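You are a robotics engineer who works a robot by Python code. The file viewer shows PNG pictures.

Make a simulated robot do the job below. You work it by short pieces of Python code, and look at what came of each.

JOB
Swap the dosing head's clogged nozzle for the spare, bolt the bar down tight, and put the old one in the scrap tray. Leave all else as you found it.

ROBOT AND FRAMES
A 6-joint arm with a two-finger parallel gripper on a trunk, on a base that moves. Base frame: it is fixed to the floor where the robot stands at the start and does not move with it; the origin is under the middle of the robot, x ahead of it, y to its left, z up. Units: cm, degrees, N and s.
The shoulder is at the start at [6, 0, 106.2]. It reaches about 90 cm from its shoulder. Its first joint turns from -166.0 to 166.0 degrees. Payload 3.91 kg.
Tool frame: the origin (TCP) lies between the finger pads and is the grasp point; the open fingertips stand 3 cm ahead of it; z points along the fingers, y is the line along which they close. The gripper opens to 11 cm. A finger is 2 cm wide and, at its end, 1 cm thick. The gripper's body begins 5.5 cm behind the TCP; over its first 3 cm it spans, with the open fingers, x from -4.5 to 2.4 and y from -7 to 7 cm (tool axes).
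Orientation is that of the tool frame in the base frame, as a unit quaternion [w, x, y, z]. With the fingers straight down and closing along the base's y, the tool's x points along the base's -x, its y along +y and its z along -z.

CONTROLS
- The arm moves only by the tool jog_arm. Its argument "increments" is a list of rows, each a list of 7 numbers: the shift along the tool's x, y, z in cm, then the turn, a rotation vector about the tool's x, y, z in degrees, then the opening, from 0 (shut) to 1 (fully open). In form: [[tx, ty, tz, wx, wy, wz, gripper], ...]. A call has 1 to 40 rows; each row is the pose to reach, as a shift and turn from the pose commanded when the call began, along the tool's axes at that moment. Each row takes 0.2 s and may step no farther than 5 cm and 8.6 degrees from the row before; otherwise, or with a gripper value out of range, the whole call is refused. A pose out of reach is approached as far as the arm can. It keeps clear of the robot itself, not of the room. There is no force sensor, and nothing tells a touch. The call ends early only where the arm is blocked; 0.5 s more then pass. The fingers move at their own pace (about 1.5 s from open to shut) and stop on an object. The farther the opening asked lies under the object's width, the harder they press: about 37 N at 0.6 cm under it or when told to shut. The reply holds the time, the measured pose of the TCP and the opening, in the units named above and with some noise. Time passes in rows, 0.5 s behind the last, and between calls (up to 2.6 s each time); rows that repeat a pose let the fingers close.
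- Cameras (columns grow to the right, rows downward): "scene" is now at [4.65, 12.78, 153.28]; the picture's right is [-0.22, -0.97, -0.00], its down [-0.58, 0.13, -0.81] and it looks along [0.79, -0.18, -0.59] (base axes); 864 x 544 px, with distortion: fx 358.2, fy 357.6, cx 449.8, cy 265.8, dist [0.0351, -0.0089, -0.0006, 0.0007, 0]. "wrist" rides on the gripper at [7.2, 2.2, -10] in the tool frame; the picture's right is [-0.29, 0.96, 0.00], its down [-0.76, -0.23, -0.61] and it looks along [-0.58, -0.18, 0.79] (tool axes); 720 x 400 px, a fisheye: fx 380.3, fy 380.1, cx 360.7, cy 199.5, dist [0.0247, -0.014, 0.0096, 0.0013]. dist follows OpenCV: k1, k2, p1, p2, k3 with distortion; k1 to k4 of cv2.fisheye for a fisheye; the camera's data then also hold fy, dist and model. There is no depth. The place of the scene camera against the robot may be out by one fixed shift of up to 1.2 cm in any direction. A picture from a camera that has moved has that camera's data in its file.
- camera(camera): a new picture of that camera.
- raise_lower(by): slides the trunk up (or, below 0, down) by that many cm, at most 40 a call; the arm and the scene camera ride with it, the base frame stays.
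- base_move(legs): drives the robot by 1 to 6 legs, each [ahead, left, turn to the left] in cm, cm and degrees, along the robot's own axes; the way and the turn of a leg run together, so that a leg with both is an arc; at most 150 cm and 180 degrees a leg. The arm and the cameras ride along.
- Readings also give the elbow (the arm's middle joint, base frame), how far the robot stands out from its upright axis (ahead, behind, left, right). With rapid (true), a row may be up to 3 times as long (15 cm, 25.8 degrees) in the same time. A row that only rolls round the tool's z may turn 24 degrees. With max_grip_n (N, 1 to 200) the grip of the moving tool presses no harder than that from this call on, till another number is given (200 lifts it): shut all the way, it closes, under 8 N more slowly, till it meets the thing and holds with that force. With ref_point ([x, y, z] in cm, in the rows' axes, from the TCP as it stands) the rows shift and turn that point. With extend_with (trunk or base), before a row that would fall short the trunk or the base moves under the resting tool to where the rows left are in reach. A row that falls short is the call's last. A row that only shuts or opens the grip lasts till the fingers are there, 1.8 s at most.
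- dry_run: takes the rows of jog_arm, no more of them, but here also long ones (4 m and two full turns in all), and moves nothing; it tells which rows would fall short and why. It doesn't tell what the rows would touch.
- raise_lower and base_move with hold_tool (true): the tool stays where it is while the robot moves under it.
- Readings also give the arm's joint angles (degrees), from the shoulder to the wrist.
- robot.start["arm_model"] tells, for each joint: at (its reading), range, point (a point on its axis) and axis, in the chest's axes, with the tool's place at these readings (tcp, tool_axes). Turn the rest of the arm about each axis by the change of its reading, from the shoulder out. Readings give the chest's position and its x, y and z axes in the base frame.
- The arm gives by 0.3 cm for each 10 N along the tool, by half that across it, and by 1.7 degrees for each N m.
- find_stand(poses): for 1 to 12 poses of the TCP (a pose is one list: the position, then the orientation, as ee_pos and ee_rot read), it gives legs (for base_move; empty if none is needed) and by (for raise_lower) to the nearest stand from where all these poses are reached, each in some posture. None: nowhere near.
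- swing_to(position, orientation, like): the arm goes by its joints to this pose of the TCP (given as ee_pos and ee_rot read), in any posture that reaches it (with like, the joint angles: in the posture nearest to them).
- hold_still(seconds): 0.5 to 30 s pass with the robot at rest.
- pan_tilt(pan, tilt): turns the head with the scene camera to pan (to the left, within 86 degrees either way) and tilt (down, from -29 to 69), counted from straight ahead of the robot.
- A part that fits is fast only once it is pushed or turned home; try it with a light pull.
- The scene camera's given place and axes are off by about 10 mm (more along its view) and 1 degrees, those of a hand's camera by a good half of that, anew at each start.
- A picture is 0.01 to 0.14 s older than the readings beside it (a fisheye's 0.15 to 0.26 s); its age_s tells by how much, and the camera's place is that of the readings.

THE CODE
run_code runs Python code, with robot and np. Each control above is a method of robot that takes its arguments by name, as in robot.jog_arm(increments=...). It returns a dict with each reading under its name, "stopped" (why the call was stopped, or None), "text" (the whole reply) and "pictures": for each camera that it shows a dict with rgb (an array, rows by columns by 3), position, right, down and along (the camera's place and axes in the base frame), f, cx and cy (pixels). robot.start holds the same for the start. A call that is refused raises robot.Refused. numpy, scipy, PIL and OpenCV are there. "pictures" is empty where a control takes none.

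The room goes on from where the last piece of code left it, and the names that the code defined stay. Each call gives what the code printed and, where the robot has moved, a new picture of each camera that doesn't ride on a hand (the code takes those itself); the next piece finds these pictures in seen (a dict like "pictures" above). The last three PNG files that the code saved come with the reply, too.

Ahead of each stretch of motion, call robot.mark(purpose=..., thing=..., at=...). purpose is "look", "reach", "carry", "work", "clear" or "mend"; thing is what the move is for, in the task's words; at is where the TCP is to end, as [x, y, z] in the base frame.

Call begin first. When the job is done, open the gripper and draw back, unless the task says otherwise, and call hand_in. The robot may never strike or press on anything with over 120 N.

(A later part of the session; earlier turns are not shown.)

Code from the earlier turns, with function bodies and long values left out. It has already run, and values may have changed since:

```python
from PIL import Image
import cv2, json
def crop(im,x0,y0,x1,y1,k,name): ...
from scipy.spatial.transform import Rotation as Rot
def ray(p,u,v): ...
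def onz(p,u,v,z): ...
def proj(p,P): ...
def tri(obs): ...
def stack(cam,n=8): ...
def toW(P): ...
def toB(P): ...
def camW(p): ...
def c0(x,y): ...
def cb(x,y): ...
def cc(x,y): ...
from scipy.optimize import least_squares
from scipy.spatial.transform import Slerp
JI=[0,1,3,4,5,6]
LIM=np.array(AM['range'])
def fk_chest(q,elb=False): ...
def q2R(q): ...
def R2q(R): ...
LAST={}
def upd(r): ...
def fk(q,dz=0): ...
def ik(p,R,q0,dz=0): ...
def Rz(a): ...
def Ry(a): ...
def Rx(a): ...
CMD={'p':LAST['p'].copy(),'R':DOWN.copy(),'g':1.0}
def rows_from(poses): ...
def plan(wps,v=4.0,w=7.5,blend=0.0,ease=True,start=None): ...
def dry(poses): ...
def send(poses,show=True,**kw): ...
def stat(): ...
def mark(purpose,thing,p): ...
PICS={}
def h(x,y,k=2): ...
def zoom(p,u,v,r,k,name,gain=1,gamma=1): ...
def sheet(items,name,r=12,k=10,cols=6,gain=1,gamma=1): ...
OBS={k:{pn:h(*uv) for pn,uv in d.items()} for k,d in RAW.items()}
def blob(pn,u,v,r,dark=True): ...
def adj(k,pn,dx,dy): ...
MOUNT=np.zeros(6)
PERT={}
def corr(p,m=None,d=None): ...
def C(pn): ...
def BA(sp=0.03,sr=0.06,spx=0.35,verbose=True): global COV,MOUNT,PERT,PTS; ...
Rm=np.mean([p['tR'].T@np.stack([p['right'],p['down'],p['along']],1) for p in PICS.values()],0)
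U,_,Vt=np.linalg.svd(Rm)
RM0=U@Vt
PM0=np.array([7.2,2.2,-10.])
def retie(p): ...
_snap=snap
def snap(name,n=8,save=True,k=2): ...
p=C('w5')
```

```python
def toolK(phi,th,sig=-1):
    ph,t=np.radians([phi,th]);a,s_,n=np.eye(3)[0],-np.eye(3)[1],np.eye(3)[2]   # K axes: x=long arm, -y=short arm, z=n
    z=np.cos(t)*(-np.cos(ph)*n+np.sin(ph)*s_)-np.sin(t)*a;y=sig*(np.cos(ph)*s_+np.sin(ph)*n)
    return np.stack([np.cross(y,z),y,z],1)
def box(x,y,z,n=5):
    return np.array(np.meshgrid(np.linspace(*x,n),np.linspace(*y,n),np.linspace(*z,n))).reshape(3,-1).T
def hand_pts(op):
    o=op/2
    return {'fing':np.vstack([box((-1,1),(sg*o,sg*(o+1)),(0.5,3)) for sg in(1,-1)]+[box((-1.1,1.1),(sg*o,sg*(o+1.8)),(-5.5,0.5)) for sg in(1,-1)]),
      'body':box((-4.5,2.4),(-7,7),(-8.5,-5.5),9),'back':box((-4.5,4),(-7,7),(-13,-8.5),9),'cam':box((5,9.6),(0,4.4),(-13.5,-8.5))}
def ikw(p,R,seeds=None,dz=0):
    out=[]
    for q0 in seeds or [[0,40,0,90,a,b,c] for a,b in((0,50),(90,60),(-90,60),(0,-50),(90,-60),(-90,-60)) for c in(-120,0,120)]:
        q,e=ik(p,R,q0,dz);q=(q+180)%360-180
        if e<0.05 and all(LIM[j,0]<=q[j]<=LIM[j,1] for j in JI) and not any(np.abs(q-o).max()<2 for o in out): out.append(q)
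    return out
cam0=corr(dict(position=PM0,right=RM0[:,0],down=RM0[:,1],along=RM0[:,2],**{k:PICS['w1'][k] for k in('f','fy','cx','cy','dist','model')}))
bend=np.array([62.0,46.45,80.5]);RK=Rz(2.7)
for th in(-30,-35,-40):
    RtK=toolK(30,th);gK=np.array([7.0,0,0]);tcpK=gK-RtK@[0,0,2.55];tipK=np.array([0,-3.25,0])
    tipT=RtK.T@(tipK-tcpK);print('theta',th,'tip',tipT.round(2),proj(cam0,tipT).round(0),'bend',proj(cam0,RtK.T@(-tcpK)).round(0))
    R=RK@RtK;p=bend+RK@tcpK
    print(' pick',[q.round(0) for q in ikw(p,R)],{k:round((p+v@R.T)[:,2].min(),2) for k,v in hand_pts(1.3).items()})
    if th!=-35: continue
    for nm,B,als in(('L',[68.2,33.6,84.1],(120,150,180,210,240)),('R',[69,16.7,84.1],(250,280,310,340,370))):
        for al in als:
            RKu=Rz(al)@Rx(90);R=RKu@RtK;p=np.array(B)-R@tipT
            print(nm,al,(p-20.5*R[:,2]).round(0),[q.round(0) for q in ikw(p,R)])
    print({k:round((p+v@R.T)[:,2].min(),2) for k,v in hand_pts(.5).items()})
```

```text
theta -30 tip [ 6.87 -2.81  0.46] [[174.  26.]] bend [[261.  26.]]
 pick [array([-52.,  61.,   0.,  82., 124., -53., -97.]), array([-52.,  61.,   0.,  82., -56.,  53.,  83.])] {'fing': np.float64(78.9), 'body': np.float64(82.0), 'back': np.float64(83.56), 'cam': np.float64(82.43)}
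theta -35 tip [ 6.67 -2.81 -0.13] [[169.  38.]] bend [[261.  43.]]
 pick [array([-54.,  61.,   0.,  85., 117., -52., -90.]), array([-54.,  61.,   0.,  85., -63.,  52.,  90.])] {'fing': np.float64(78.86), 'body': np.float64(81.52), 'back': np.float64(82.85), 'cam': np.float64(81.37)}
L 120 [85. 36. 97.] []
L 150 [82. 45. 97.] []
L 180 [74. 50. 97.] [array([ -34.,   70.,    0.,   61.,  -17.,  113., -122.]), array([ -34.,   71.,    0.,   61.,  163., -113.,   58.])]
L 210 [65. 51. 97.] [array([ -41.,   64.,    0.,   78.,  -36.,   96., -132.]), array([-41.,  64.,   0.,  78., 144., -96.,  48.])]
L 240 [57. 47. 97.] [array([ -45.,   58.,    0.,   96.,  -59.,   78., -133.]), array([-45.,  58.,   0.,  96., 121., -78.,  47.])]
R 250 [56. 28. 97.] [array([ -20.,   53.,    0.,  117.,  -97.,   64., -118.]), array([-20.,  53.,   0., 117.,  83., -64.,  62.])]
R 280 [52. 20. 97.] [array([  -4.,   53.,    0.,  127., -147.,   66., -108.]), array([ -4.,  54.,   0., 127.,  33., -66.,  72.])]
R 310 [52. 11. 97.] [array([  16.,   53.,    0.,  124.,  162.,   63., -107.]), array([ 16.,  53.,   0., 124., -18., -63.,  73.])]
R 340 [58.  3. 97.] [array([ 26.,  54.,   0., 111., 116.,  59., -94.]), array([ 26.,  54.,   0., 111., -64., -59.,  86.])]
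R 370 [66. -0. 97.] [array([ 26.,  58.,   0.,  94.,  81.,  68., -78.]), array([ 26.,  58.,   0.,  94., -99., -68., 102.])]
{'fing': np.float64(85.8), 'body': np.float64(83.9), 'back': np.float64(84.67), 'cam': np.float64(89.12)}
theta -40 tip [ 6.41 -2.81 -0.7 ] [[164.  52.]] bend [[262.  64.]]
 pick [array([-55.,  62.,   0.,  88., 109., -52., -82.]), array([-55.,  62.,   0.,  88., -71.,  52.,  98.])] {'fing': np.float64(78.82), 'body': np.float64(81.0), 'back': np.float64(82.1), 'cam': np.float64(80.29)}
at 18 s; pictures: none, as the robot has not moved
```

```python
RtK=toolK(30,-33);Rpick=RK@RtK
def slerp(Ra,Rb,t): return Slerp([0,1],Rot.from_matrix([Ra,Rb]))(t).as_matrix()
Rmid=slerp(CMD['R'],Rpick,0.35)
pm=np.array([66.0,44.5,89.0])
ps=plan([([67,40,93],slerp(CMD['R'],Rpick,0.18),0.8),(pm,Rmid,0.55)],blend=1)
print(min((p+hand_pts(g*11)['fing']@R.T)[:,2].min() for p,R,g in ps),[( (p+hand_pts(g*11)['fing']@R.T)[:,1].min().round(1),(p+hand_pts(g*11)['fing']@R.T)[:,2].min().round(1)) for p,R,g in ps])
print(dry(ps))
```

```text
85.12669813965181 [(np.float64(27.2), np.float64(90.4)), (np.float64(29.7), np.float64(90.0)), (np.float64(33.3), np.float64(88.8)), (np.float64(36.8), np.float64(87.1)), (np.float64(38.9), np.float64(85.6)), (np.float64(39.6), np.float64(85.1))]
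every row is in reach
at 18 s; pictures: scene
```

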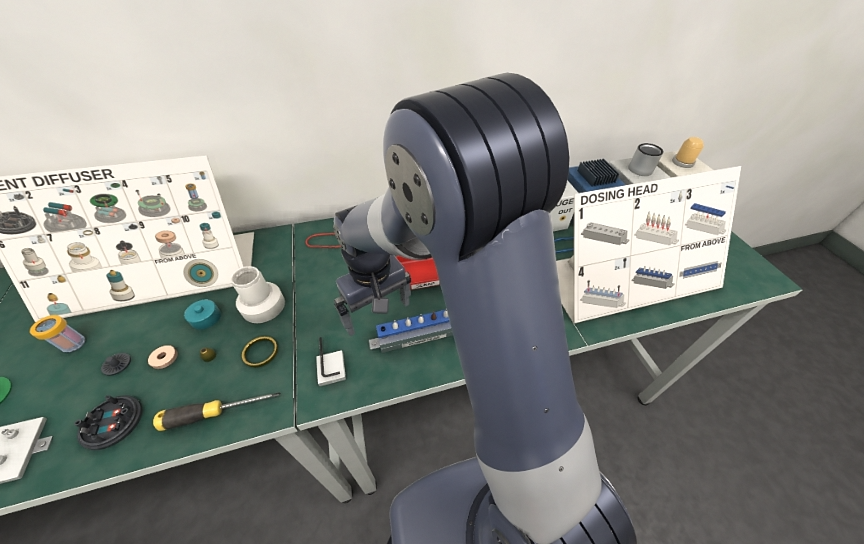

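```python
mark('reach','hex key',pm)
send(ps);snap('w6',n=12);
```

```text
t 19.3 p [66.01 44.46 89.23] dp [ 0.01 -0.04  0.23] dR [ 0.6  -0.11  0.14] grip 6.03 q [-40.7  42.9   0.   92.1 -21.3  41.6  37.3]
at 19 s; pictures: scene, w6.png
```

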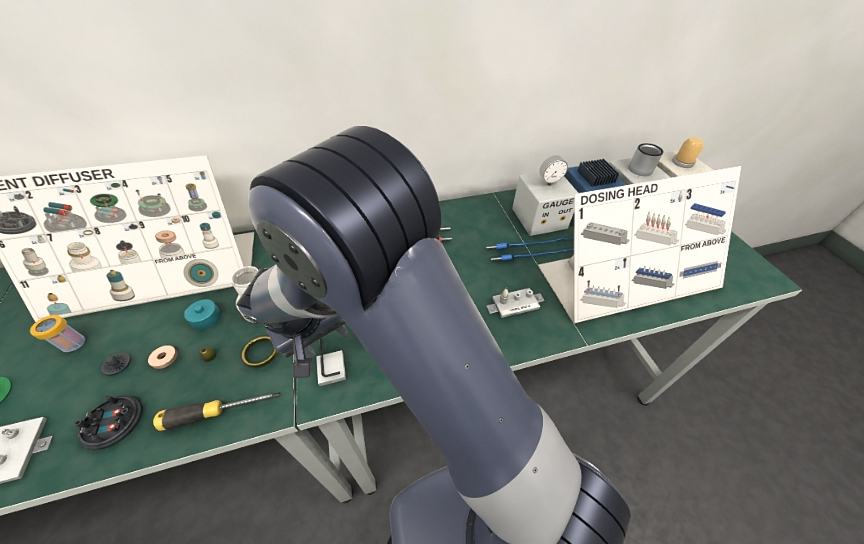

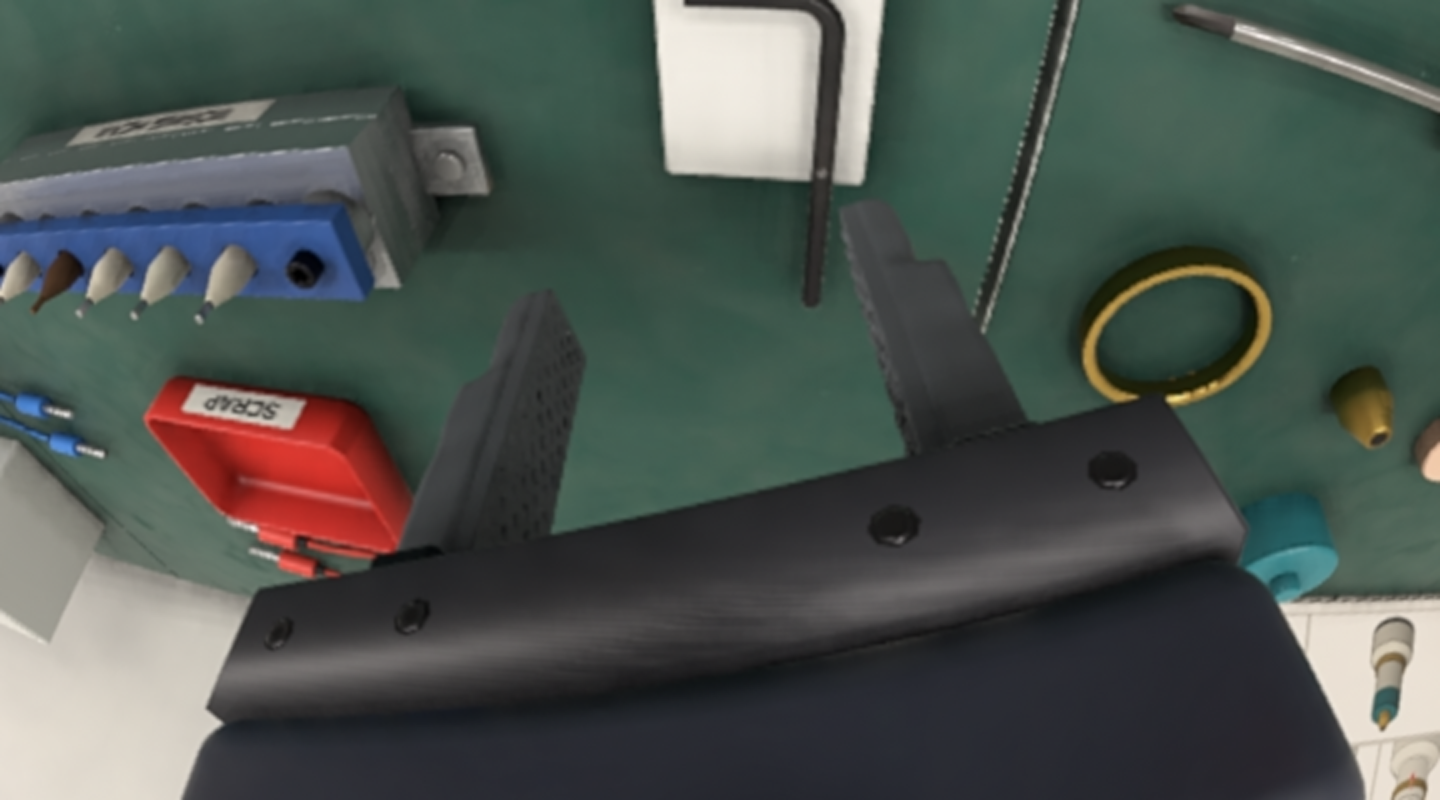

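```python
def add(k,d):
    for pn,uv in d.items(): OBS.setdefault(k,{})[pn]=h(*uv)
add('n1',{'w6':(200,320)});add('n2',{'w6':(135,316)});add('n3',{'w6':(80,314)});add('barBL',{'w6':(362,300)});add('baseBL',{'w6':(401,288)})
add('baseFL',{'w5':(739,96),'w6':(349,147)});add('barFL',{'w5':(738,149),'w6':(334,208)})
add('tabL1',{'w5':(801,112),'w6':(474,126)});add('tabL2',{'w5':(795,181),'w6':(491,194)})
add('blkBR',{'w5':(967,162),'w6':(666,174)});add('blkBL',{'w5':(1105,179),'w6':(864,186)})
add('keytip',{'w4':(1431,74),'w6':(811,305)});add('sdtip',{'w5':(1277,60),'w6':(1172,11)})
new=['n1','n2','n3','barBL','baseBL','baseFL','barFL','tabL1','tabL2','blkBR','blkBL','keytip','sdtip']
items=[(k,pn,*uv) for k in new for pn,uv in OBS[k].items() if pn=='w6' or new.index(k)>4]
items+=[('fA','w5',*h(452,321)),('fB','w5',*h(490,385)),('fC','w5',*h(960,181)),('fA','w6',*h(549,290)),('fB','w6',*h(586,356)),('fC','w6',*h(839,209))]
sheet(items,'a.png',gain=1.3,gamma=.8)
zoom(PICS['w6'],400,80,82,7,'b.png',gain=2.5,gamma=.7);
```

```text
at 19 s; pictures: a.png, b.png
```

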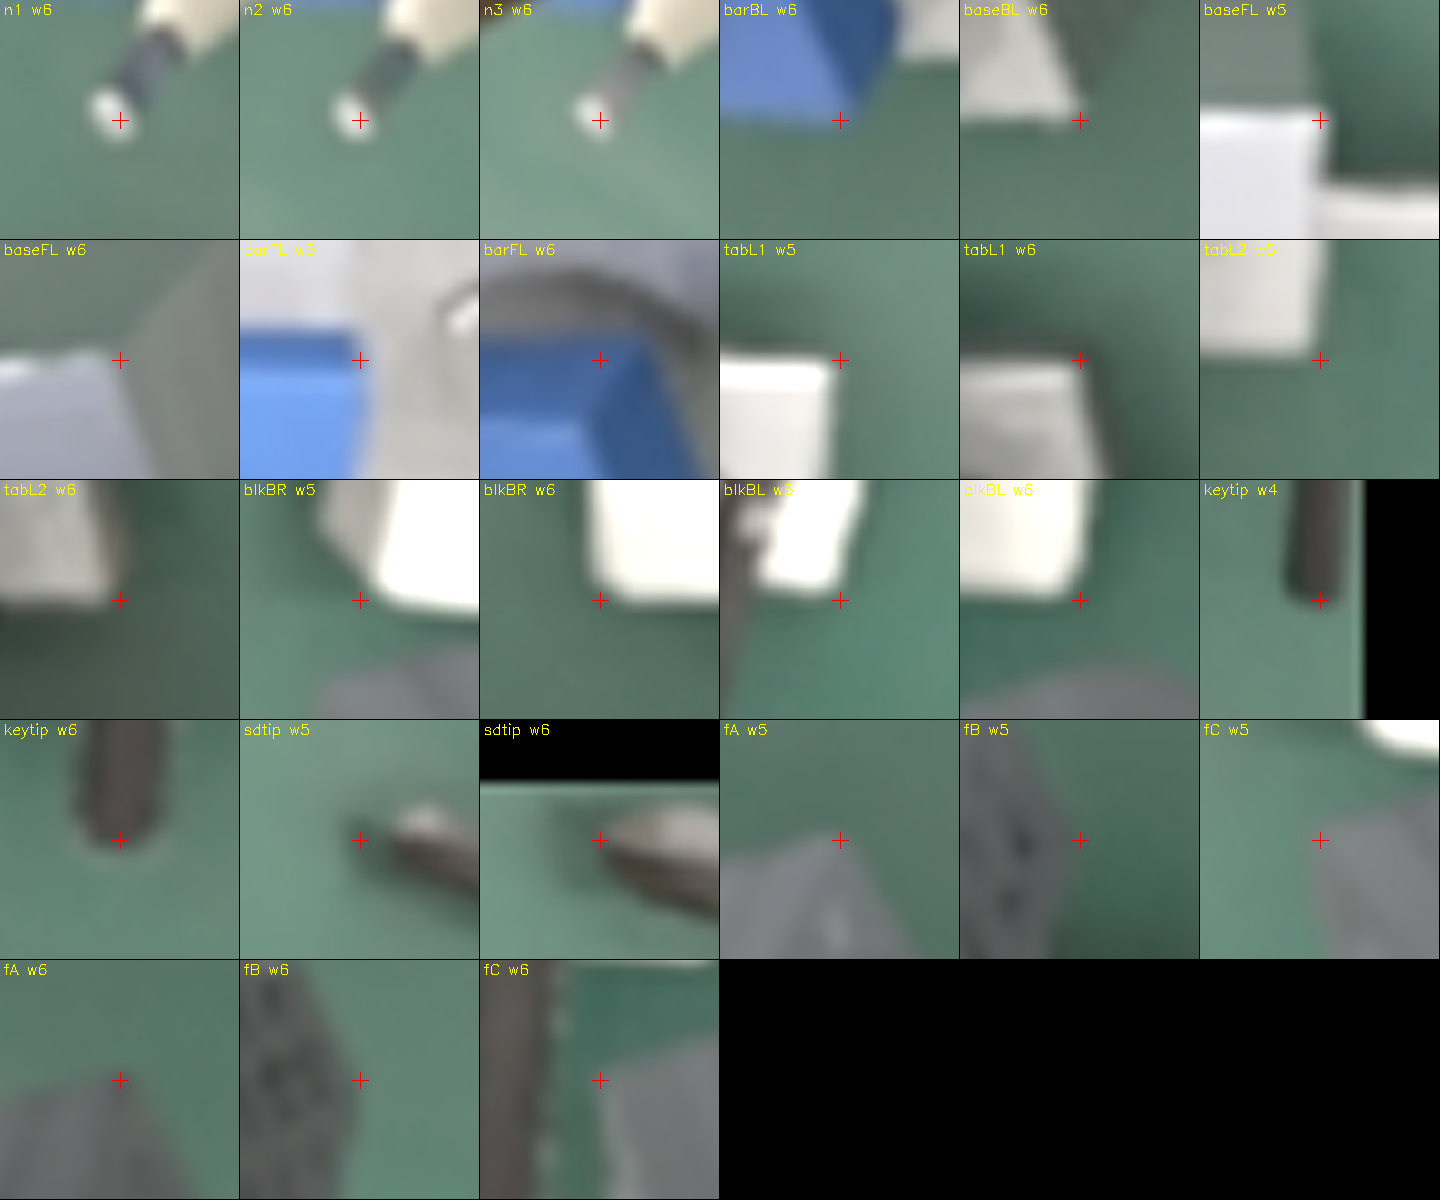

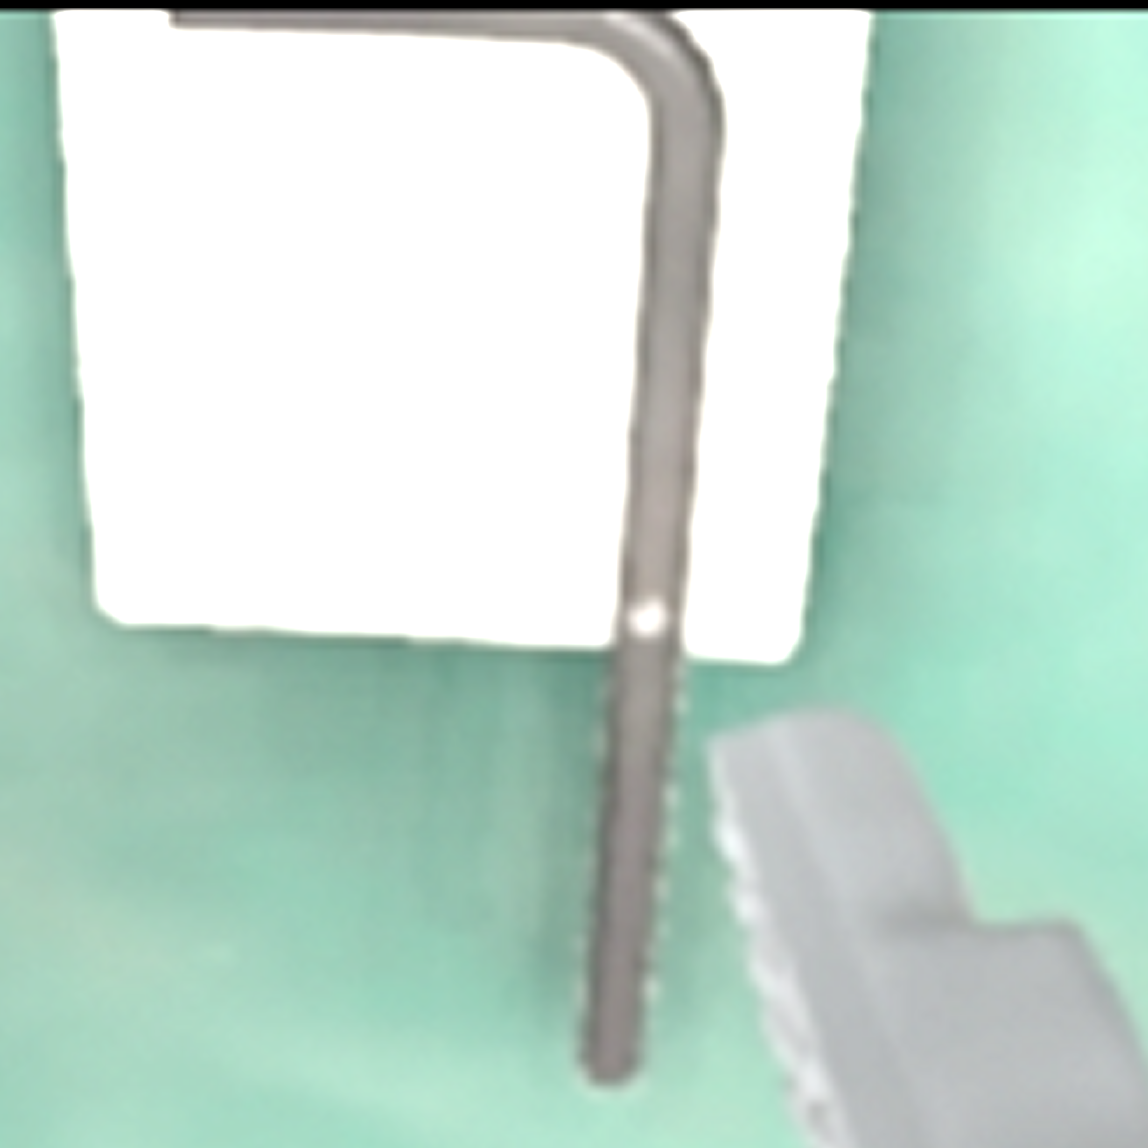

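```python
for a in [('n1','w6',-7,-5),('n2','w6',-6,-3),('n3','w6',-7,-4),('barBL','w6',16,8),('baseBL','w6',3,2),('baseFL','w5',5,-10),('baseFL','w6',-12,-10),('barFL','w5',10,10),('barFL','w6',-20,62),('tabL1','w5',-8,0),('tabL1','w6',-3,0),('tabL2','w5',-10,-2),('tabL2','w6',-8,3),('blkBR','w5',8,0),('blkBR','w6',-2,3),('blkBL','w5',-7,-5),('blkBL','w6',-5,0),('keytip','w4',-7,-18),('keytip','w6',0,-15)]: adj(*a)
del OBS['sdtip']
def ha(x,y,dx=0,dy=0): u,v=h(x,y);return (u+dx/10,v+dy/10)
FING=[(1,-1,11.03,ha(452,321,0,-12)),(-1,-1,11.03,ha(490,385,2,8)),(1,1,11.03,ha(960,181,-10,-12)),(1,-1,6.03,ha(549,290,3,-12)),(-1,-1,6.03,ha(586,356,4,10)),(1,1,6.03,ha(839,209,-4,-10))]
CAMT=dict(position=PM0,right=RM0[:,0],down=RM0[:,1],along=RM0[:,2],**{k:PICS['w1'][k] for k in('f','fy','cx','cy','dist','model')})
FG=np.array([0.9,3.0,0.0])
def BA(sp=0.06,sr=0.08,spx=0.4,verbose=True):
    global MOUNT,PERT,PTS,COV,FG
    ks=[k for k in OBS if len(OBS[k])>1];pns=sorted({pn for k in ks for pn in OBS[k]})
    X0=np.array([tri([(C(pn),*uv) for pn,uv in OBS[k].items()])[0] for k in ks])
    idx={pn:[i for i,k in enumerate(ks) if pn in OBS[k]] for pn in pns}
    ob={pn:np.array([OBS[ks[i]][pn] for i in idx[pn]]) for pn in pns}
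    n=9+6*len(pns)
    def f(x,det=False):
        m=x[:6];fg=x[6:9];D=x[9:n].reshape(-1,6);X=x[n:].reshape(-1,3);res=[m[:3]/0.5,m[3:]/0.5,(fg-[0.9,3,0])/[.15,.1,.05],(D[:,:3]/sp).ravel(),(D[:,3:]/sr).ravel()]
        e=proj(corr(CAMT,m),[[a*fg[0],b*(o/2+fg[2]),fg[1]] for a,b,o,uv in FING])-np.array([f_[3] for f_ in FING]);res.append(e.ravel()/0.7)
        if det: print('fing',fg.round(2),e.round(1).tolist())
        for j,pn in enumerate(pns):
            e=proj(corr(PICS[pn],m,D[j]),X[idx[pn]])-ob[pn]
            if det: print(pn,'rms',np.sqrt((e**2).mean()).round(2),'worst',ks[idx[pn][np.abs(e).max(1).argmax()]],np.abs(e).max().round(2),D[j].round(3))
            res.append(e.ravel()/spx)
        return np.concatenate(res)
    o=least_squares(f,np.r_[MOUNT,FG,np.concatenate([PERT.get(pn,np.zeros(6)) for pn in pns]),X0.ravel()],loss='soft_l1',f_scale=2)
    x=o.x;MOUNT=x[:6];FG=x[6:9];PERT={pn:x[9+6*j:15+6*j] for j,pn in enumerate(pns)};PTS=dict(zip(ks,x[n:].reshape(-1,3)))
    COV=np.linalg.inv(o.jac.T@o.jac);sd=np.sqrt(np.diag(COV))
    print('mount',MOUNT.round(3),'sd',sd[:6].round(3))
    f(x,True)
    if verbose:
        for i,k in enumerate(ks): print(k,PTS[k].round(2),sd[n+3*i:][:3].round(2))
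BA()
```

```text
mount [ 0.123  0.185 -0.844 -0.881  0.763  0.53 ] sd [0.049 0.106 0.14  0.316 0.159 0.129]
fing [0.97 3.01 0.05] [[-0.3, 0.5], [-0.3, -0.3], [0.0, -0.5], [1.1, -0.0], [-0.1, 0.4], [-0.4, 0.0]]
w1 rms 0.2 worst hFR 0.55 [ 0.046 -0.07   0.076 -0.031 -0.005  0.034]
w2 rms 0.22 worst hBR 0.43 [-0.001 -0.019 -0.06  -0.005 -0.022  0.023]
w3 rms 0.22 worst hFR 0.53 [-0.045  0.078 -0.153  0.08   0.03  -0.047]
w4 rms 0.22 worst barFR 0.6 [ 0.01   0.024  0.08  -0.011 -0.043 -0.026]
w5 rms 0.21 worst barFR 0.92 [ 0.061  0.054  0.069  0.024 -0.018 -0.03 ]
w6 rms 0.11 worst keytip 0.26 [-0.075 -0.068 -0.045 -0.037  0.049  0.013]
post1 [7.217e+01 4.000e-02 8.180e+01] [0.1  0.12 0.23]
post2 [72.32 -3.3  81.73] [0.11 0.17 0.25]
hFR [68.48 -4.67 80.34] [0.09 0.18 0.26]
hFL [68.06  5.47 79.56] [0.09 0.08 0.22]
hBR [74.56 -4.38 80.44] [0.14 0.19 0.28]
htab1 [72.24  7.95 79.7 ] [0.1  0.06 0.21]
htab2 [69.82  7.88 79.65] [0.09 0.07 0.21]
barBR [70.09 15.36 84.77] [0.08 0.04 0.17]
barFR [67.22 15.33 84.82] [0.08 0.06 0.18]
barBL [69.33 34.47 84.96] [0.1  0.05 0.15]
baseBR [71.23 15.38 83.06] [0.09 0.05 0.18]
baseFR [66.16 15.18 83.03] [0.08 0.06 0.19]
baseBL [70.43 34.54 83.26] [0.1  0.05 0.15]
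n5 [68.53 19.24 87.1 ] [0.08 0.05 0.16]
n3 [68.3  24.89 87.18] [0.08 0.05 0.15]
n2 [68.19 27.71 87.18] [0.08 0.05 0.15]
n1 [68.08 30.51 87.21] [0.09 0.05 0.15]
baseFL [65.39 34.35 83.23] [0.09 0.06 0.16]
barFL [66.52 34.37 84.93] [0.09 0.05 0.15]
tabL1 [66.66 36.57 80.26] [0.11 0.06 0.17]
tabL2 [69.06 36.66 80.34] [0.11 0.06 0.16]
blkBR [67.36 42.3  81.25] [0.12 0.06 0.17]
blkBL [67.1  47.48 81.32] [0.13 0.08 0.19]
keytip [71.12 46.54 81.64] [0.14 0.08 0.17]
at 19 s; pictures: none, as the robot has not moved
```

```python
LEVEL=[['barBR','barFR','barBL','barFL'],['baseBR','baseFR','baseBL','baseFL'],['n1','n2','n3','n5'],['post1','post2'],['htab1','htab2'],['hFR','hBR'],['blkBR','blkBL'],['tabL1','tabL2']]
def BA(sp=0.07,sr=0.07,spx=0.35,verbose=True):
    global MOUNT,PERT,PTS,COV,FG
    ks=[k for k in OBS if len(OBS[k])>1];pns=sorted({pn for k in ks for pn in OBS[k]})
    X0=np.array([tri([(C(pn),*uv) for pn,uv in OBS[k].items()])[0] for k in ks])
    idx={pn:[i for i,k in enumerate(ks) if pn in OBS[k]] for pn in pns}
    ob={pn:np.array([OBS[ks[i]][pn] for i in idx[pn]]) for pn in pns}
    n=9+6*len(pns);lv=[[ks.index(k) for k in g if k in ks] for g in LEVEL]
    def f(x,det=False):
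        m=x[:6];fg=x[6:9];D=x[9:n].reshape(-1,6);X=x[n:].reshape(-1,3);res=[m[:3]/0.6,m[3:]/0.6,(fg-[0.9,3,0])/[.15,.1,.05],(D[:,:3]/sp).ravel(),(D[:,3:]/sr).ravel()]
        for g in lv:
            if len(g)>1: res.append((X[g,2]-X[g,2].mean())/0.02)
        e=proj(corr(CAMT,m),[[a*fg[0],b*(o/2+fg[2]),fg[1]] for a,b,o,uv in FING])-np.array([f_[3] for f_ in FING]);res.append(e.ravel()/0.7)
        if det: print('fing',fg.round(2),e.round(1).tolist())
        for j,pn in enumerate(pns):
            e=proj(corr(PICS[pn],m,D[j]),X[idx[pn]])-ob[pn]
            if det: print(pn,'rms',np.sqrt((e**2).mean()).round(2),'worst',ks[idx[pn][np.abs(e).max(1).argmax()]],np.abs(e).max().round(2),D[j].round(3))
            res.append(e.ravel()/spx)
        return np.concatenate(res)
    o=least_squares(f,np.r_[MOUNT,FG,np.concatenate([PERT.get(pn,np.zeros(6)) for pn in pns]),X0.ravel()],loss='soft_l1',f_scale=2)
    x=o.x;MOUNT=x[:6];FG=x[6:9];PERT={pn:x[9+6*j:15+6*j] for j,pn in enumerate(pns)};PTS=dict(zip(ks,x[n:].reshape(-1,3)))
    COV=np.linalg.inv(o.jac.T@o.jac);sd=np.sqrt(np.diag(COV))
    print('mount',MOUNT.round(3),'sd',sd[:6].round(3))
    f(x,True)
    if verbose:
        for i,k in enumerate(ks): print(k,PTS[k].round(2),sd[n+3*i:][:3].round(2))
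np.set_printoptions(suppress=True,linewidth=160)
BA()
from scipy.ndimage import map_coordinates
def samp(p,P,ch=None):
    uv=proj(p,P);im=p['rgb'].astype(float);g=im.mean(2) if ch is None else im@np.array(ch,float)
    return map_coordinates(g,[uv[:,1],uv[:,0]],order=3,mode='nearest')
def ortho(p,c,half,res=0.01,name=None,gain=1,gamma=1):
    """top view on plane z=c[2]; up=+X, left=+Y"""
    hx,hy=half;xs=np.arange(hx,-hx,-res)+c[0];ys=np.arange(hy,-hy,-res)+c[1]
    XX,YY=np.meshgrid(xs,ys,indexing='ij');uv=proj(p,np.stack([XX.ravel(),YY.ravel(),np.full(XX.size,c[2])],1)).reshape(*XX.shape,2).astype(np.float32)
    im=cv2.remap(p['rgb'].astype(np.float32),uv[...,0],uv[...,1],cv2.INTER_CUBIC)
    im=(np.clip(im/255*gain,0,1)**gamma*255).astype(np.uint8)
    if name: Image.fromarray(im).save(name)
    return im
def rodedges(p,A,B,span=0.6):
    A,B=np.array(A),np.array(B);d=(B-A)/np.linalg.norm(B-A);v=(A+B)/2-p['position'];w_=np.cross(d,v);w_/=np.linalg.norm(w_)
    ts=np.linspace(-span,span,121);prof=np.mean([samp(p,A+(B-A)*f+ts[:,None]*w_) for f in np.linspace(0,1,15)],0)
    g=np.gradient(prof);i0=g[:70].argmin();i1=50+g[50:].argmax()
    return ts[i0],ts[i1],w_
zk=PTS['blkBL'][2]+0.24
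for pn in('w5','w6'):
    p=C(pn)
    for xa,xb in((63.2,64.2),(65,66),(67.6,68.6),(69.5,70.5)):
        f=lambda x:[x,46.2+(x-62)*0.04,zk]
        a,b,w_=rodedges(p,f(xa),f(xb));print(pn,xa,round(b-a,3),round((a+b)/2,3),w_.round(2))
Image.fromarray(np.hstack([ortho(C(pn),[66.5,45,zk],(6,3.5),0.0125) for pn in('w5','w6')])).save('a.png')
```

```text
mount [ 0.17   0.239 -0.872 -0.708  0.615  0.406] sd [0.04  0.094 0.142 0.26  0.131 0.118]
fing [0.97 3.   0.06] [[-0.3, 0.3], [-0.2, -0.4], [0.0, -0.4], [1.0, -0.1], [-0.1, 0.5], [-0.3, 0.1]]
w1 rms 0.18 worst hFR 0.44 [ 0.023 -0.056  0.101 -0.019  0.001  0.025]
w2 rms 0.22 worst hBR 0.39 [-0.007 -0.025 -0.044 -0.017 -0.018  0.026]
w3 rms 0.23 worst hFR 0.56 [-0.035  0.105 -0.171  0.064  0.022 -0.059]
w4 rms 0.23 worst barFR 0.58 [ 0.043 -0.003  0.071 -0.005 -0.049 -0.025]
w5 rms 0.23 worst barFR 0.91 [ 0.058  0.048  0.089  0.016 -0.012 -0.041]
w6 rms 0.13 worst keytip 0.29 [-0.092 -0.054 -0.081 -0.048  0.06   0.05 ]
post1 [72.09  0.12 81.97] [0.09 0.11 0.19]
post2 [72.22 -3.16 81.97] [0.09 0.13 0.19]
hFR [68.41 -4.5  80.62] [0.08 0.15 0.21]
hFL [67.99  5.53 79.81] [0.08 0.08 0.18]
hBR [74.46 -4.27 80.63] [0.11 0.15 0.21]
htab1 [72.14  7.98 79.9 ] [0.09 0.07 0.17]
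htab2 [69.73  7.92 79.89] [0.08 0.06 0.17]
barBR [70.03 15.35 84.92] [0.08 0.05 0.15]
barFR [67.19 15.31 84.93] [0.08 0.05 0.16]
barBL [69.33 34.45 84.93] [0.1  0.05 0.15]
baseBR [71.16 15.37 83.21] [0.08 0.05 0.16]
baseFR [66.11 15.18 83.2 ] [0.07 0.05 0.16]
baseBL [70.43 34.51 83.21] [0.1  0.05 0.16]
n5 [68.5  19.21 87.2 ] [0.08 0.05 0.15]
n3 [68.29 24.85 87.21] [0.08 0.04 0.15]
n2 [68.19 27.67 87.2 ] [0.08 0.04 0.15]
n1 [68.08 30.48 87.21] [0.09 0.05 0.15]
baseFL [65.37 34.32 83.21] [0.09 0.05 0.16]
barFL [66.51 34.35 84.92] [0.09 0.05 0.15]
tabL1 [66.62 36.54 80.25] [0.1  0.06 0.16]
tabL2 [69.06 36.62 80.26] [0.11 0.06 0.16]
blkBR [67.33 42.29 81.21] [0.12 0.06 0.17]
blkBL [67.09 47.49 81.22] [0.12 0.08 0.17]
keytip [71.12 46.54 81.55] [0.14 0.08 0.17]
w5 63.2 0.46 0.05 [-0.03  0.86  0.5 ]
w5 65 0.46 0.04 [-0.03  0.86  0.5 ]
w5 67.6 0.22 -0.11 [-0.03  0.86  0.5 ]
w5 69.5 0.45 0.045 [-0.03  0.86  0.5 ]
w6 63.2 0.54 0.0 [-0.04  1.    0.02]
w6 65 0.54 -0.01 [-0.04  1.    0.02]
w6 67.6 0.82 0.14 [-0.04  1.    0.02]
w6 69.5 0.49 -0.035 [-0.04  1.    0.02]
at 19 s; pictures: a.png
```

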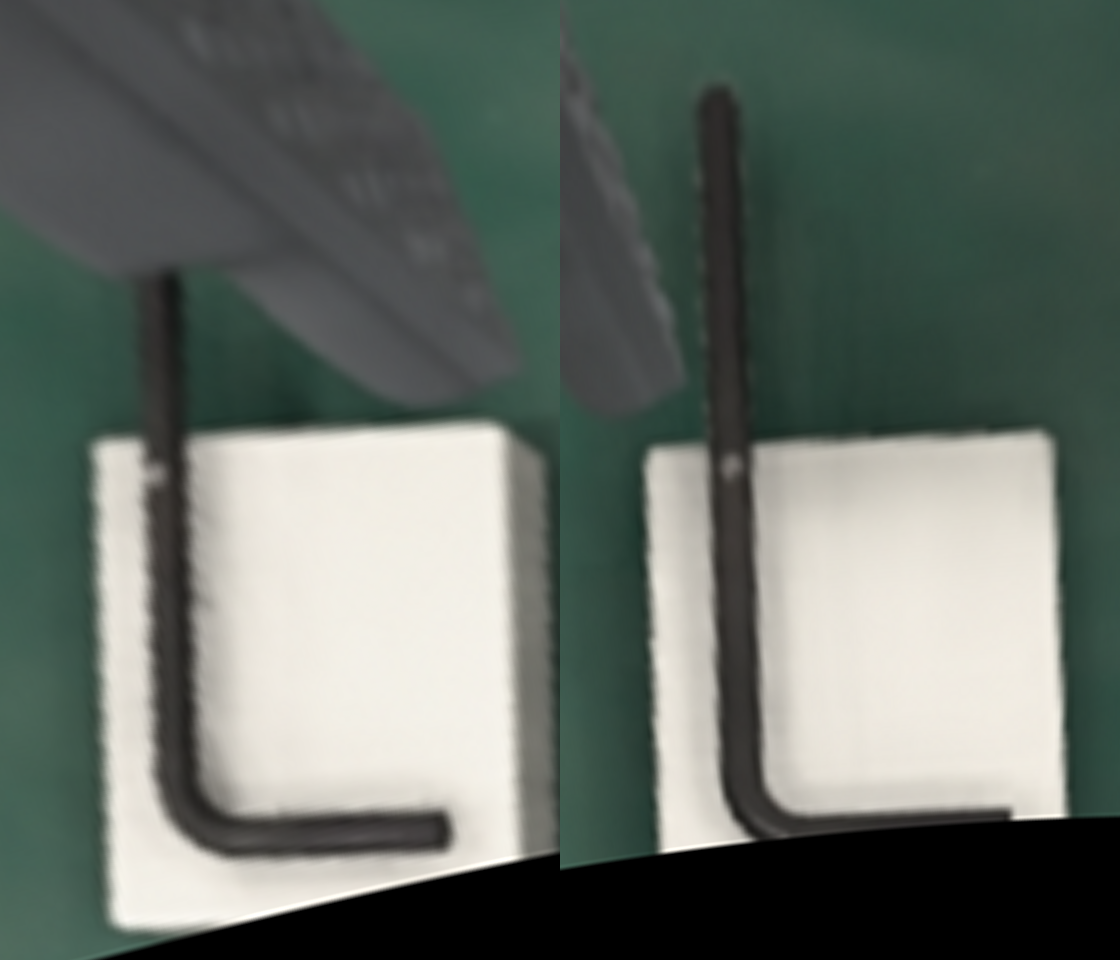

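```python
LOG=[(PICS[k]['cp'],PICS[k]['cR'],PICS[k]['tp'],PICS[k]['tR']) for k in('w3','w4','w5','w6')]
def resync(n=99):
    L=LOG[-n:]
    Re=Rot.from_matrix([m@c.T for _,c,_,m in L]).mean().as_matrix()
    t=np.mean([mp-Re@cp for cp,_,mp,_ in L],0)
    print('resync',np.degrees(Rot.from_matrix(Re).as_rotvec()).round(2),(Re@CMD['p']+t-CMD['p']).round(2))
    CMD['p']=Re@CMD['p']+t;CMD['R']=Re@CMD['R']
    LOG[:]=[(Re@cp+t,Re@c,mp,m) for cp,c,mp,m in LOG]
def log(): LOG.append((CMD['p'].copy(),CMD['R'].copy(),LAST['p'].copy(),LAST['R'].copy()))
resync()
bend=np.array([62.06,46.22,81.45]);RK=Rz(2.0)
RtK=toolK(30,-33);Rpick=RK@RtK
ppick=bend+RK@(np.array([6.85,0,0])-RtK@[0,0,2.55])
ppre=ppick-Rpick[:,2]*2.2+[0,0,0.8]
ps=plan([(ppre,Rpick,0.11)],v=3)
for p,R,g in ps: print({k:round((p+v@R.T)[:,2].min(),1) for k,v in hand_pts(g*11).items()})
print(ppick,dry(ps))
mark('reach','hex key',ppre)
send(ps);log();snap('w7',n=12);
```

```text
resync [ 0.65 -0.12  0.09] [-0.05 -0.15  0.28]
{'fing': np.float64(85.2), 'body': np.float64(92.4), 'back': np.float64(94.9), 'cam': np.float64(94.4)}
{'fing': np.float64(84.4), 'body': np.float64(90.9), 'back': np.float64(93.3), 'cam': np.float64(92.6)}
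{'fing': np.float64(83.5), 'body': np.float64(89.0), 'back': np.float64(91.1), 'cam': np.float64(90.2)}
{'fing': np.float64(82.8), 'body': np.float64(87.0), 'back': np.float64(88.8), 'cam': np.float64(87.7)}
{'fing': np.float64(82.4), 'body': np.float64(85.5), 'back': np.float64(87.1), 'cam': np.float64(85.8)}
{'fing': np.float64(82.2), 'body': np.float64(85.1), 'back': np.float64(86.5), 'cam': np.float64(85.1)}
[67.48052546 47.47924568 83.30209054] every row is in reach
t 20.7 p [66.24 48.4  85.61] dp [-0.01  0.04 -0.09] dR [ 0.02 -0.08  0.12] grip 1.24 q [-54.9  56.2   0.   86.  -57.   55.   85. ]
at 21 s; pictures: scene, w7.png
```

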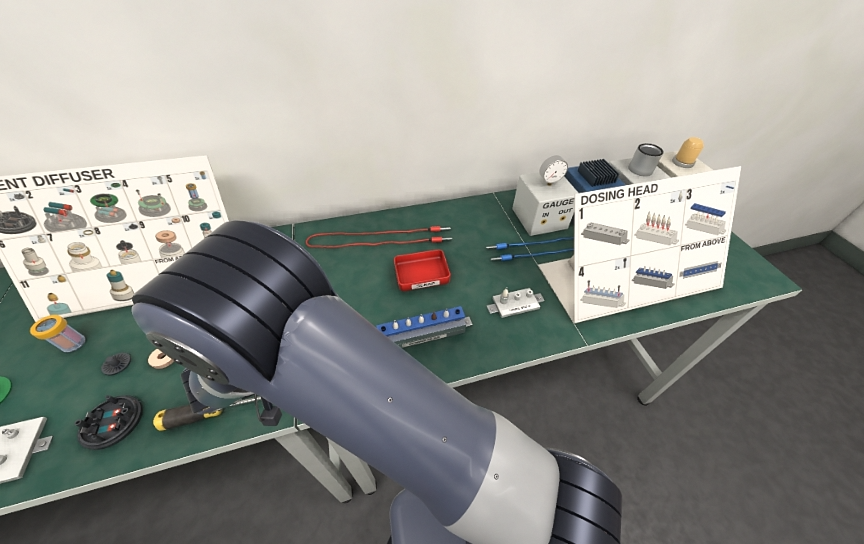

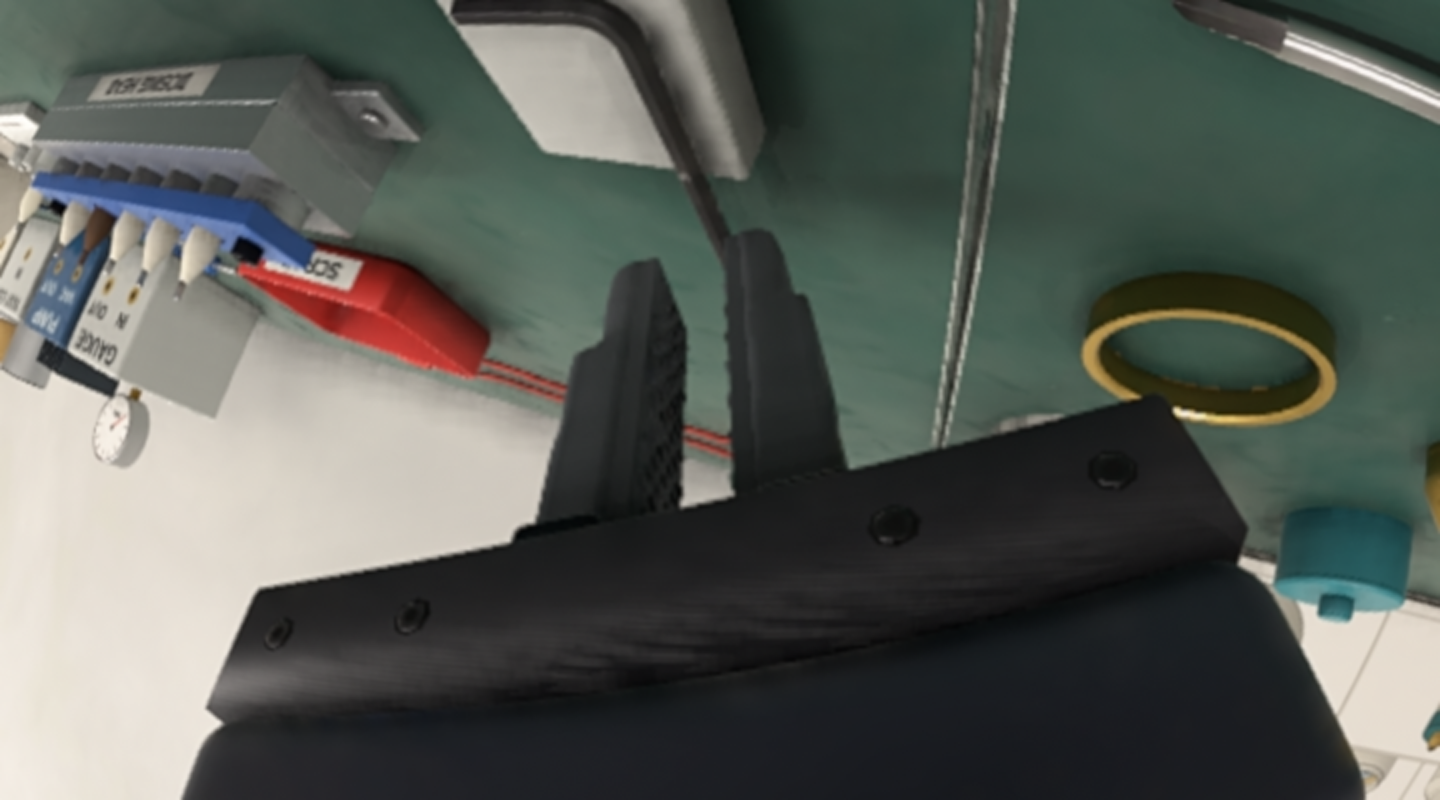

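```python
def keyline(Ls=3.35,Ll=9.2,r=0.75):
    a=np.linspace(0,np.pi/2,8)
    return np.vstack([[0,-Ls,0],np.stack([r-r*np.cos(a),-r+r*np.sin(a),0*a],1),[Ll,0,0]])
def overlay(pn,polys=(),pts=(),box_=None,k=2,name='a.png',gain=1,gamma=1):
    p=C(pn);x0,y0,x1,y1=box_ or (0,0,720,400)
    im=cv2.resize(p['rgb'][y0:y1,x0:x1],None,fx=k,fy=k,interpolation=cv2.INTER_CUBIC)
    im=(np.clip(im/255.*gain,0,1)**gamma*255).astype(np.uint8)
    f=lambda P:(proj(p,P)-[x0,y0]+.5)*k-.5
    for P in polys:
        P=np.array(P);P=np.vstack([np.linspace(P[i],P[i+1],8) for i in range(len(P)-1)])
        cv2.polylines(im,[(f(P)*16).astype(np.int32)],False,(255,60,60),1,cv2.LINE_AA,4)
    for P in pts:
        u,v=f(P)[0];cv2.drawMarker(im,(int(round(u)),int(round(v))),(255,255,0),cv2.MARKER_CROSS,9,1)
    if name: Image.fromarray(im).save(name)
    return im
def predsheet(pn,keys=None,name='b.png',**kw):
    p=C(pn);it=[]
    for k in keys or PTS:
        u,v=proj(p,PTS[k])[0]
        if 2<u<718 and 2<v<330 and (PTS[k]-p['position'])@p['along']>0: it.append((k,pn,u,v))
    global PRED;PRED={k:(pn,u,v) for k,pn,u,v in it}
    sheet(it,name,**kw)
def acc(d):
    for k,(dx,dy) in d.items():
        pn,u,v=PRED[k];OBS[k][pn]=(u+dx/10,v+dy/10)
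overlay('w7',[bend+keyline()@RK.T],list(PTS.values()),(0,0,420,200),3.5,gain=1.5,gamma=.8)
predsheet('w7',gain=1.3,gamma=.8)
```

```text
at 21 s; pictures: a.png, b.png
```

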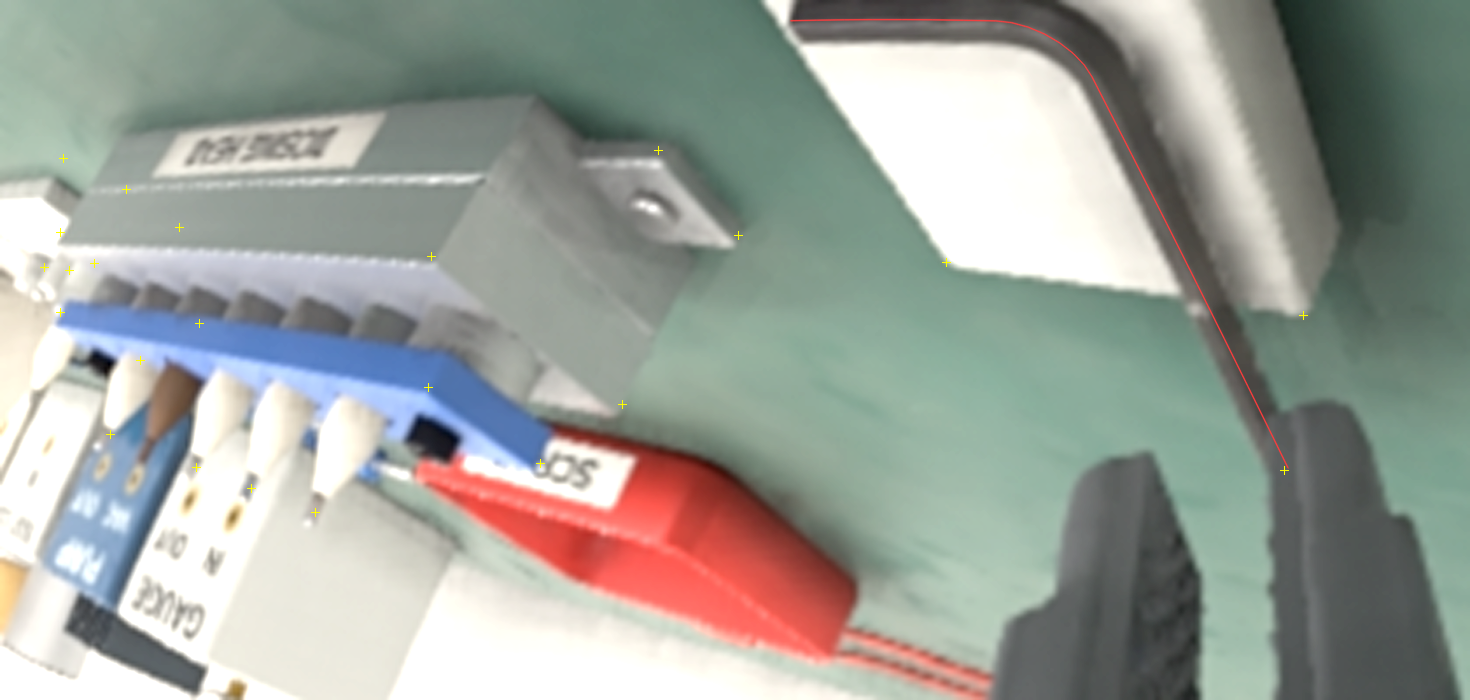

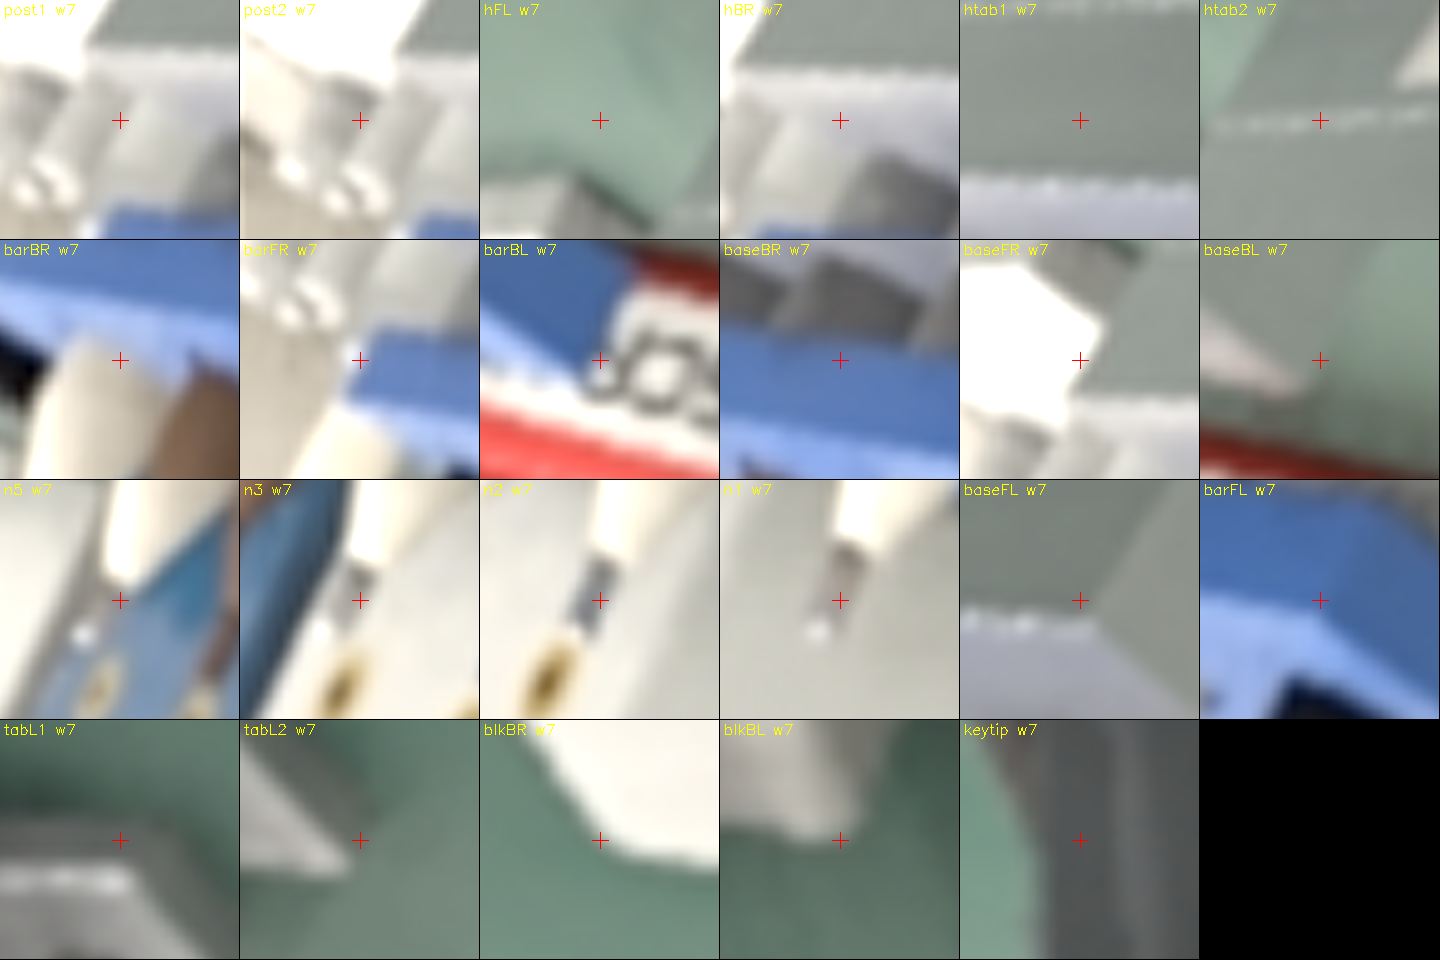

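```python
acc({'barFR':(-18,42),'barBL':(-20,24),'baseFR':(-12,38),'baseBL':(-10,32),'n5':(-37,36),'n1':(-21,31),'baseFL':(18,27),'barFL':(-4,17),'tabL1':(12,35),'tabL2':(-4,34),'blkBR':(4,12),'blkBL':(-12,6),'hFL':(-22,52)})
FING+=[(1,-1,1.24,h(657,257)),(-1,-1,1.24,h(688,331))]
BA()
def darkcenter(p,P,w_,span=0.5):
    ts=np.linspace(-span,span,101);prof=samp(p,P+ts[:,None]*w_);g=np.gradient(prof)
    return ts[g[:55].argmin()],ts[45+g[45:].argmax()]
def fitkey(pns,o,R,free='xyzw',Ll=4.5):
    """o: bend, R: K->W. Fits from silhouette centres of both arms"""
    for it in range(4):
        rows=[];rhs=[];info=[]
        for pn,segs in pns.items():
            p=C(pn)
            for arm,t in segs:
                Pk=np.array([t,0,0]) if arm=='l' else np.array([0,-t,0]);d=R[:,0] if arm=='l' else R[:,1]
                P=o+R@Pk;w_=np.cross(d,P-p['position']);w_/=np.linalg.norm(w_)
                e=np.mean([darkcenter(p,P+d*j,w_) for j in(-.15,0,.15)],0)
                rows.append(np.r_[w_,np.cross(R@Pk,w_)]);rhs.append(e.mean());info.append((pn,arm,t,round(e.mean(),3),round(e[1]-e[0],2)))
        A=np.array(rows);m=[i for i,c in enumerate('xyzuvw') if c in free];x=np.zeros(6);x[m]=np.linalg.lstsq(A[:,m],rhs,rcond=None)[0]
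        o=o+x[:3];R=Rot.from_rotvec(x[3:]).as_matrix()@R
    print(info);return o,R
bend,RK=fitkey({'w5':[('l',1.5),('l',3),('l',4),('s',1.5),('s',2.7)],'w6':[('l',1.5),('l',3),('l',4),('l',7),('l',8.3)],'w7':[('l',1.5),('l',3),('l',6),('l',7)]},bend,RK)
print(bend,Rot.from_matrix(RK).as_rotvec(degrees=True))
```

```text
mount [ 0.14   0.352 -0.907 -0.398  0.69   0.563] sd [0.032 0.078 0.097 0.209 0.104 0.094]
fing [0.96 2.97 0.07] [[-0.2, 0.7], [-0.3, -0.3], [-0.1, -0.7], [1.1, 0.2], [-0.3, 0.4], [-0.2, -0.1], [0.5, -0.5], [-0.2, 0.1]]
w1 rms 0.18 worst hFR 0.47 [-0.022 -0.041  0.042 -0.015  0.009  0.027]
w2 rms 0.23 worst hBR 0.45 [-0.022 -0.027 -0.077 -0.018 -0.02   0.036]
w3 rms 0.21 worst hFR 0.54 [-0.03   0.098 -0.246  0.065  0.021 -0.068]
w4 rms 0.26 worst baseBR 0.64 [ 0.076 -0.029  0.038 -0.054 -0.064 -0.014]
w5 rms 0.28 worst barFR 0.95 [ 0.113  0.022  0.112 -0.02  -0.08  -0.073]
w6 rms 0.24 worst baseFL 0.54 [-0.055 -0.042 -0.01  -0.097  0.006  0.05 ]
w7 rms 0.77 worst n5 2.2 [-0.031  0.033  0.036  0.375  0.219  0.027]
post1 [72.01  0.21 82.03] [0.07 0.09 0.15]
post2 [72.12 -3.04 82.03] [0.08 0.12 0.15]
hFR [68.33 -4.37 80.69] [0.07 0.13 0.16]
hFL [67.91  5.64 79.99] [0.06 0.06 0.11]
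hBR [74.34 -4.13 80.69] [0.09 0.13 0.16]
htab1 [72.06  8.04 80.  ] [0.07 0.05 0.11]
htab2 [69.67  7.98 79.99] [0.06 0.05 0.11]
barBR [70.01 15.36 84.99] [0.05 0.04 0.1 ]
barFR [67.17 15.31 85.01] [0.06 0.04 0.1 ]
barBL [69.34 34.42 85.  ] [0.07 0.04 0.1 ]
baseBR [71.13 15.38 83.27] [0.06 0.04 0.1 ]
baseFR [66.1  15.18 83.27] [0.06 0.04 0.1 ]
baseBL [70.45 34.5  83.28] [0.07 0.04 0.09]
n5 [68.48 19.2  87.29] [0.06 0.04 0.1 ]
n3 [68.31 24.82 87.28] [0.06 0.04 0.1 ]
n2 [68.21 27.65 87.27] [0.06 0.04 0.1 ]
n1 [68.1  30.45 87.29] [0.06 0.04 0.1 ]
baseFL [65.42 34.31 83.25] [0.07 0.04 0.1 ]
barFL [66.54 34.33 84.97] [0.07 0.04 0.1 ]
tabL1 [66.68 36.55 80.29] [0.08 0.05 0.1 ]
tabL2 [69.11 36.62 80.31] [0.08 0.05 0.09]
blkBR [67.4  42.3  81.21] [0.08 0.05 0.09]
blkBL [67.15 47.51 81.24] [0.09 0.06 0.09]
keytip [71.14 46.56 81.64] [0.1  0.06 0.11]
[('w5', 'l', 1.5, np.float64(0.035), np.float64(0.46)), ('w5', 'l', 3, np.float64(0.042), np.float64(0.46)), ('w5', 'l', 4, np.float64(0.053), np.float64(0.49)), ('w5', 's', 1.5, np.float64(0.01), np.float64(0.53)), ('w5', 's', 2.7, np.float64(-0.012), np.float64(0.52)), ('w6', 'l', 1.5, np.float64(-0.06), np.float64(0.56)), ('w6', 'l', 3, np.float64(-0.047), np.float64(0.55)), ('w6', 'l', 4, np.float64(-0.053), np.float64(0.55)), ('w6', 'l', 7, np.float64(-0.018), np.float64(0.47)), ('w6', 'l', 8.3, np.float64(-0.003), np.float64(0.48)), ('w7', 'l', 1.5, np.float64(0.042), np.float64(0.5)), ('w7', 'l', 3, np.float64(0.013), np.float64(0.48)), ('w7', 'l', 6, np.float64(0.025), np.float64(0.51)), ('w7', 'l', 7, np.float64(0.012), np.float64(0.5))]
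[62.07251466 46.3169113  81.42846568] [0.         0.         1.38420118]
at 21 s; pictures: none, as the robot has not moved
```

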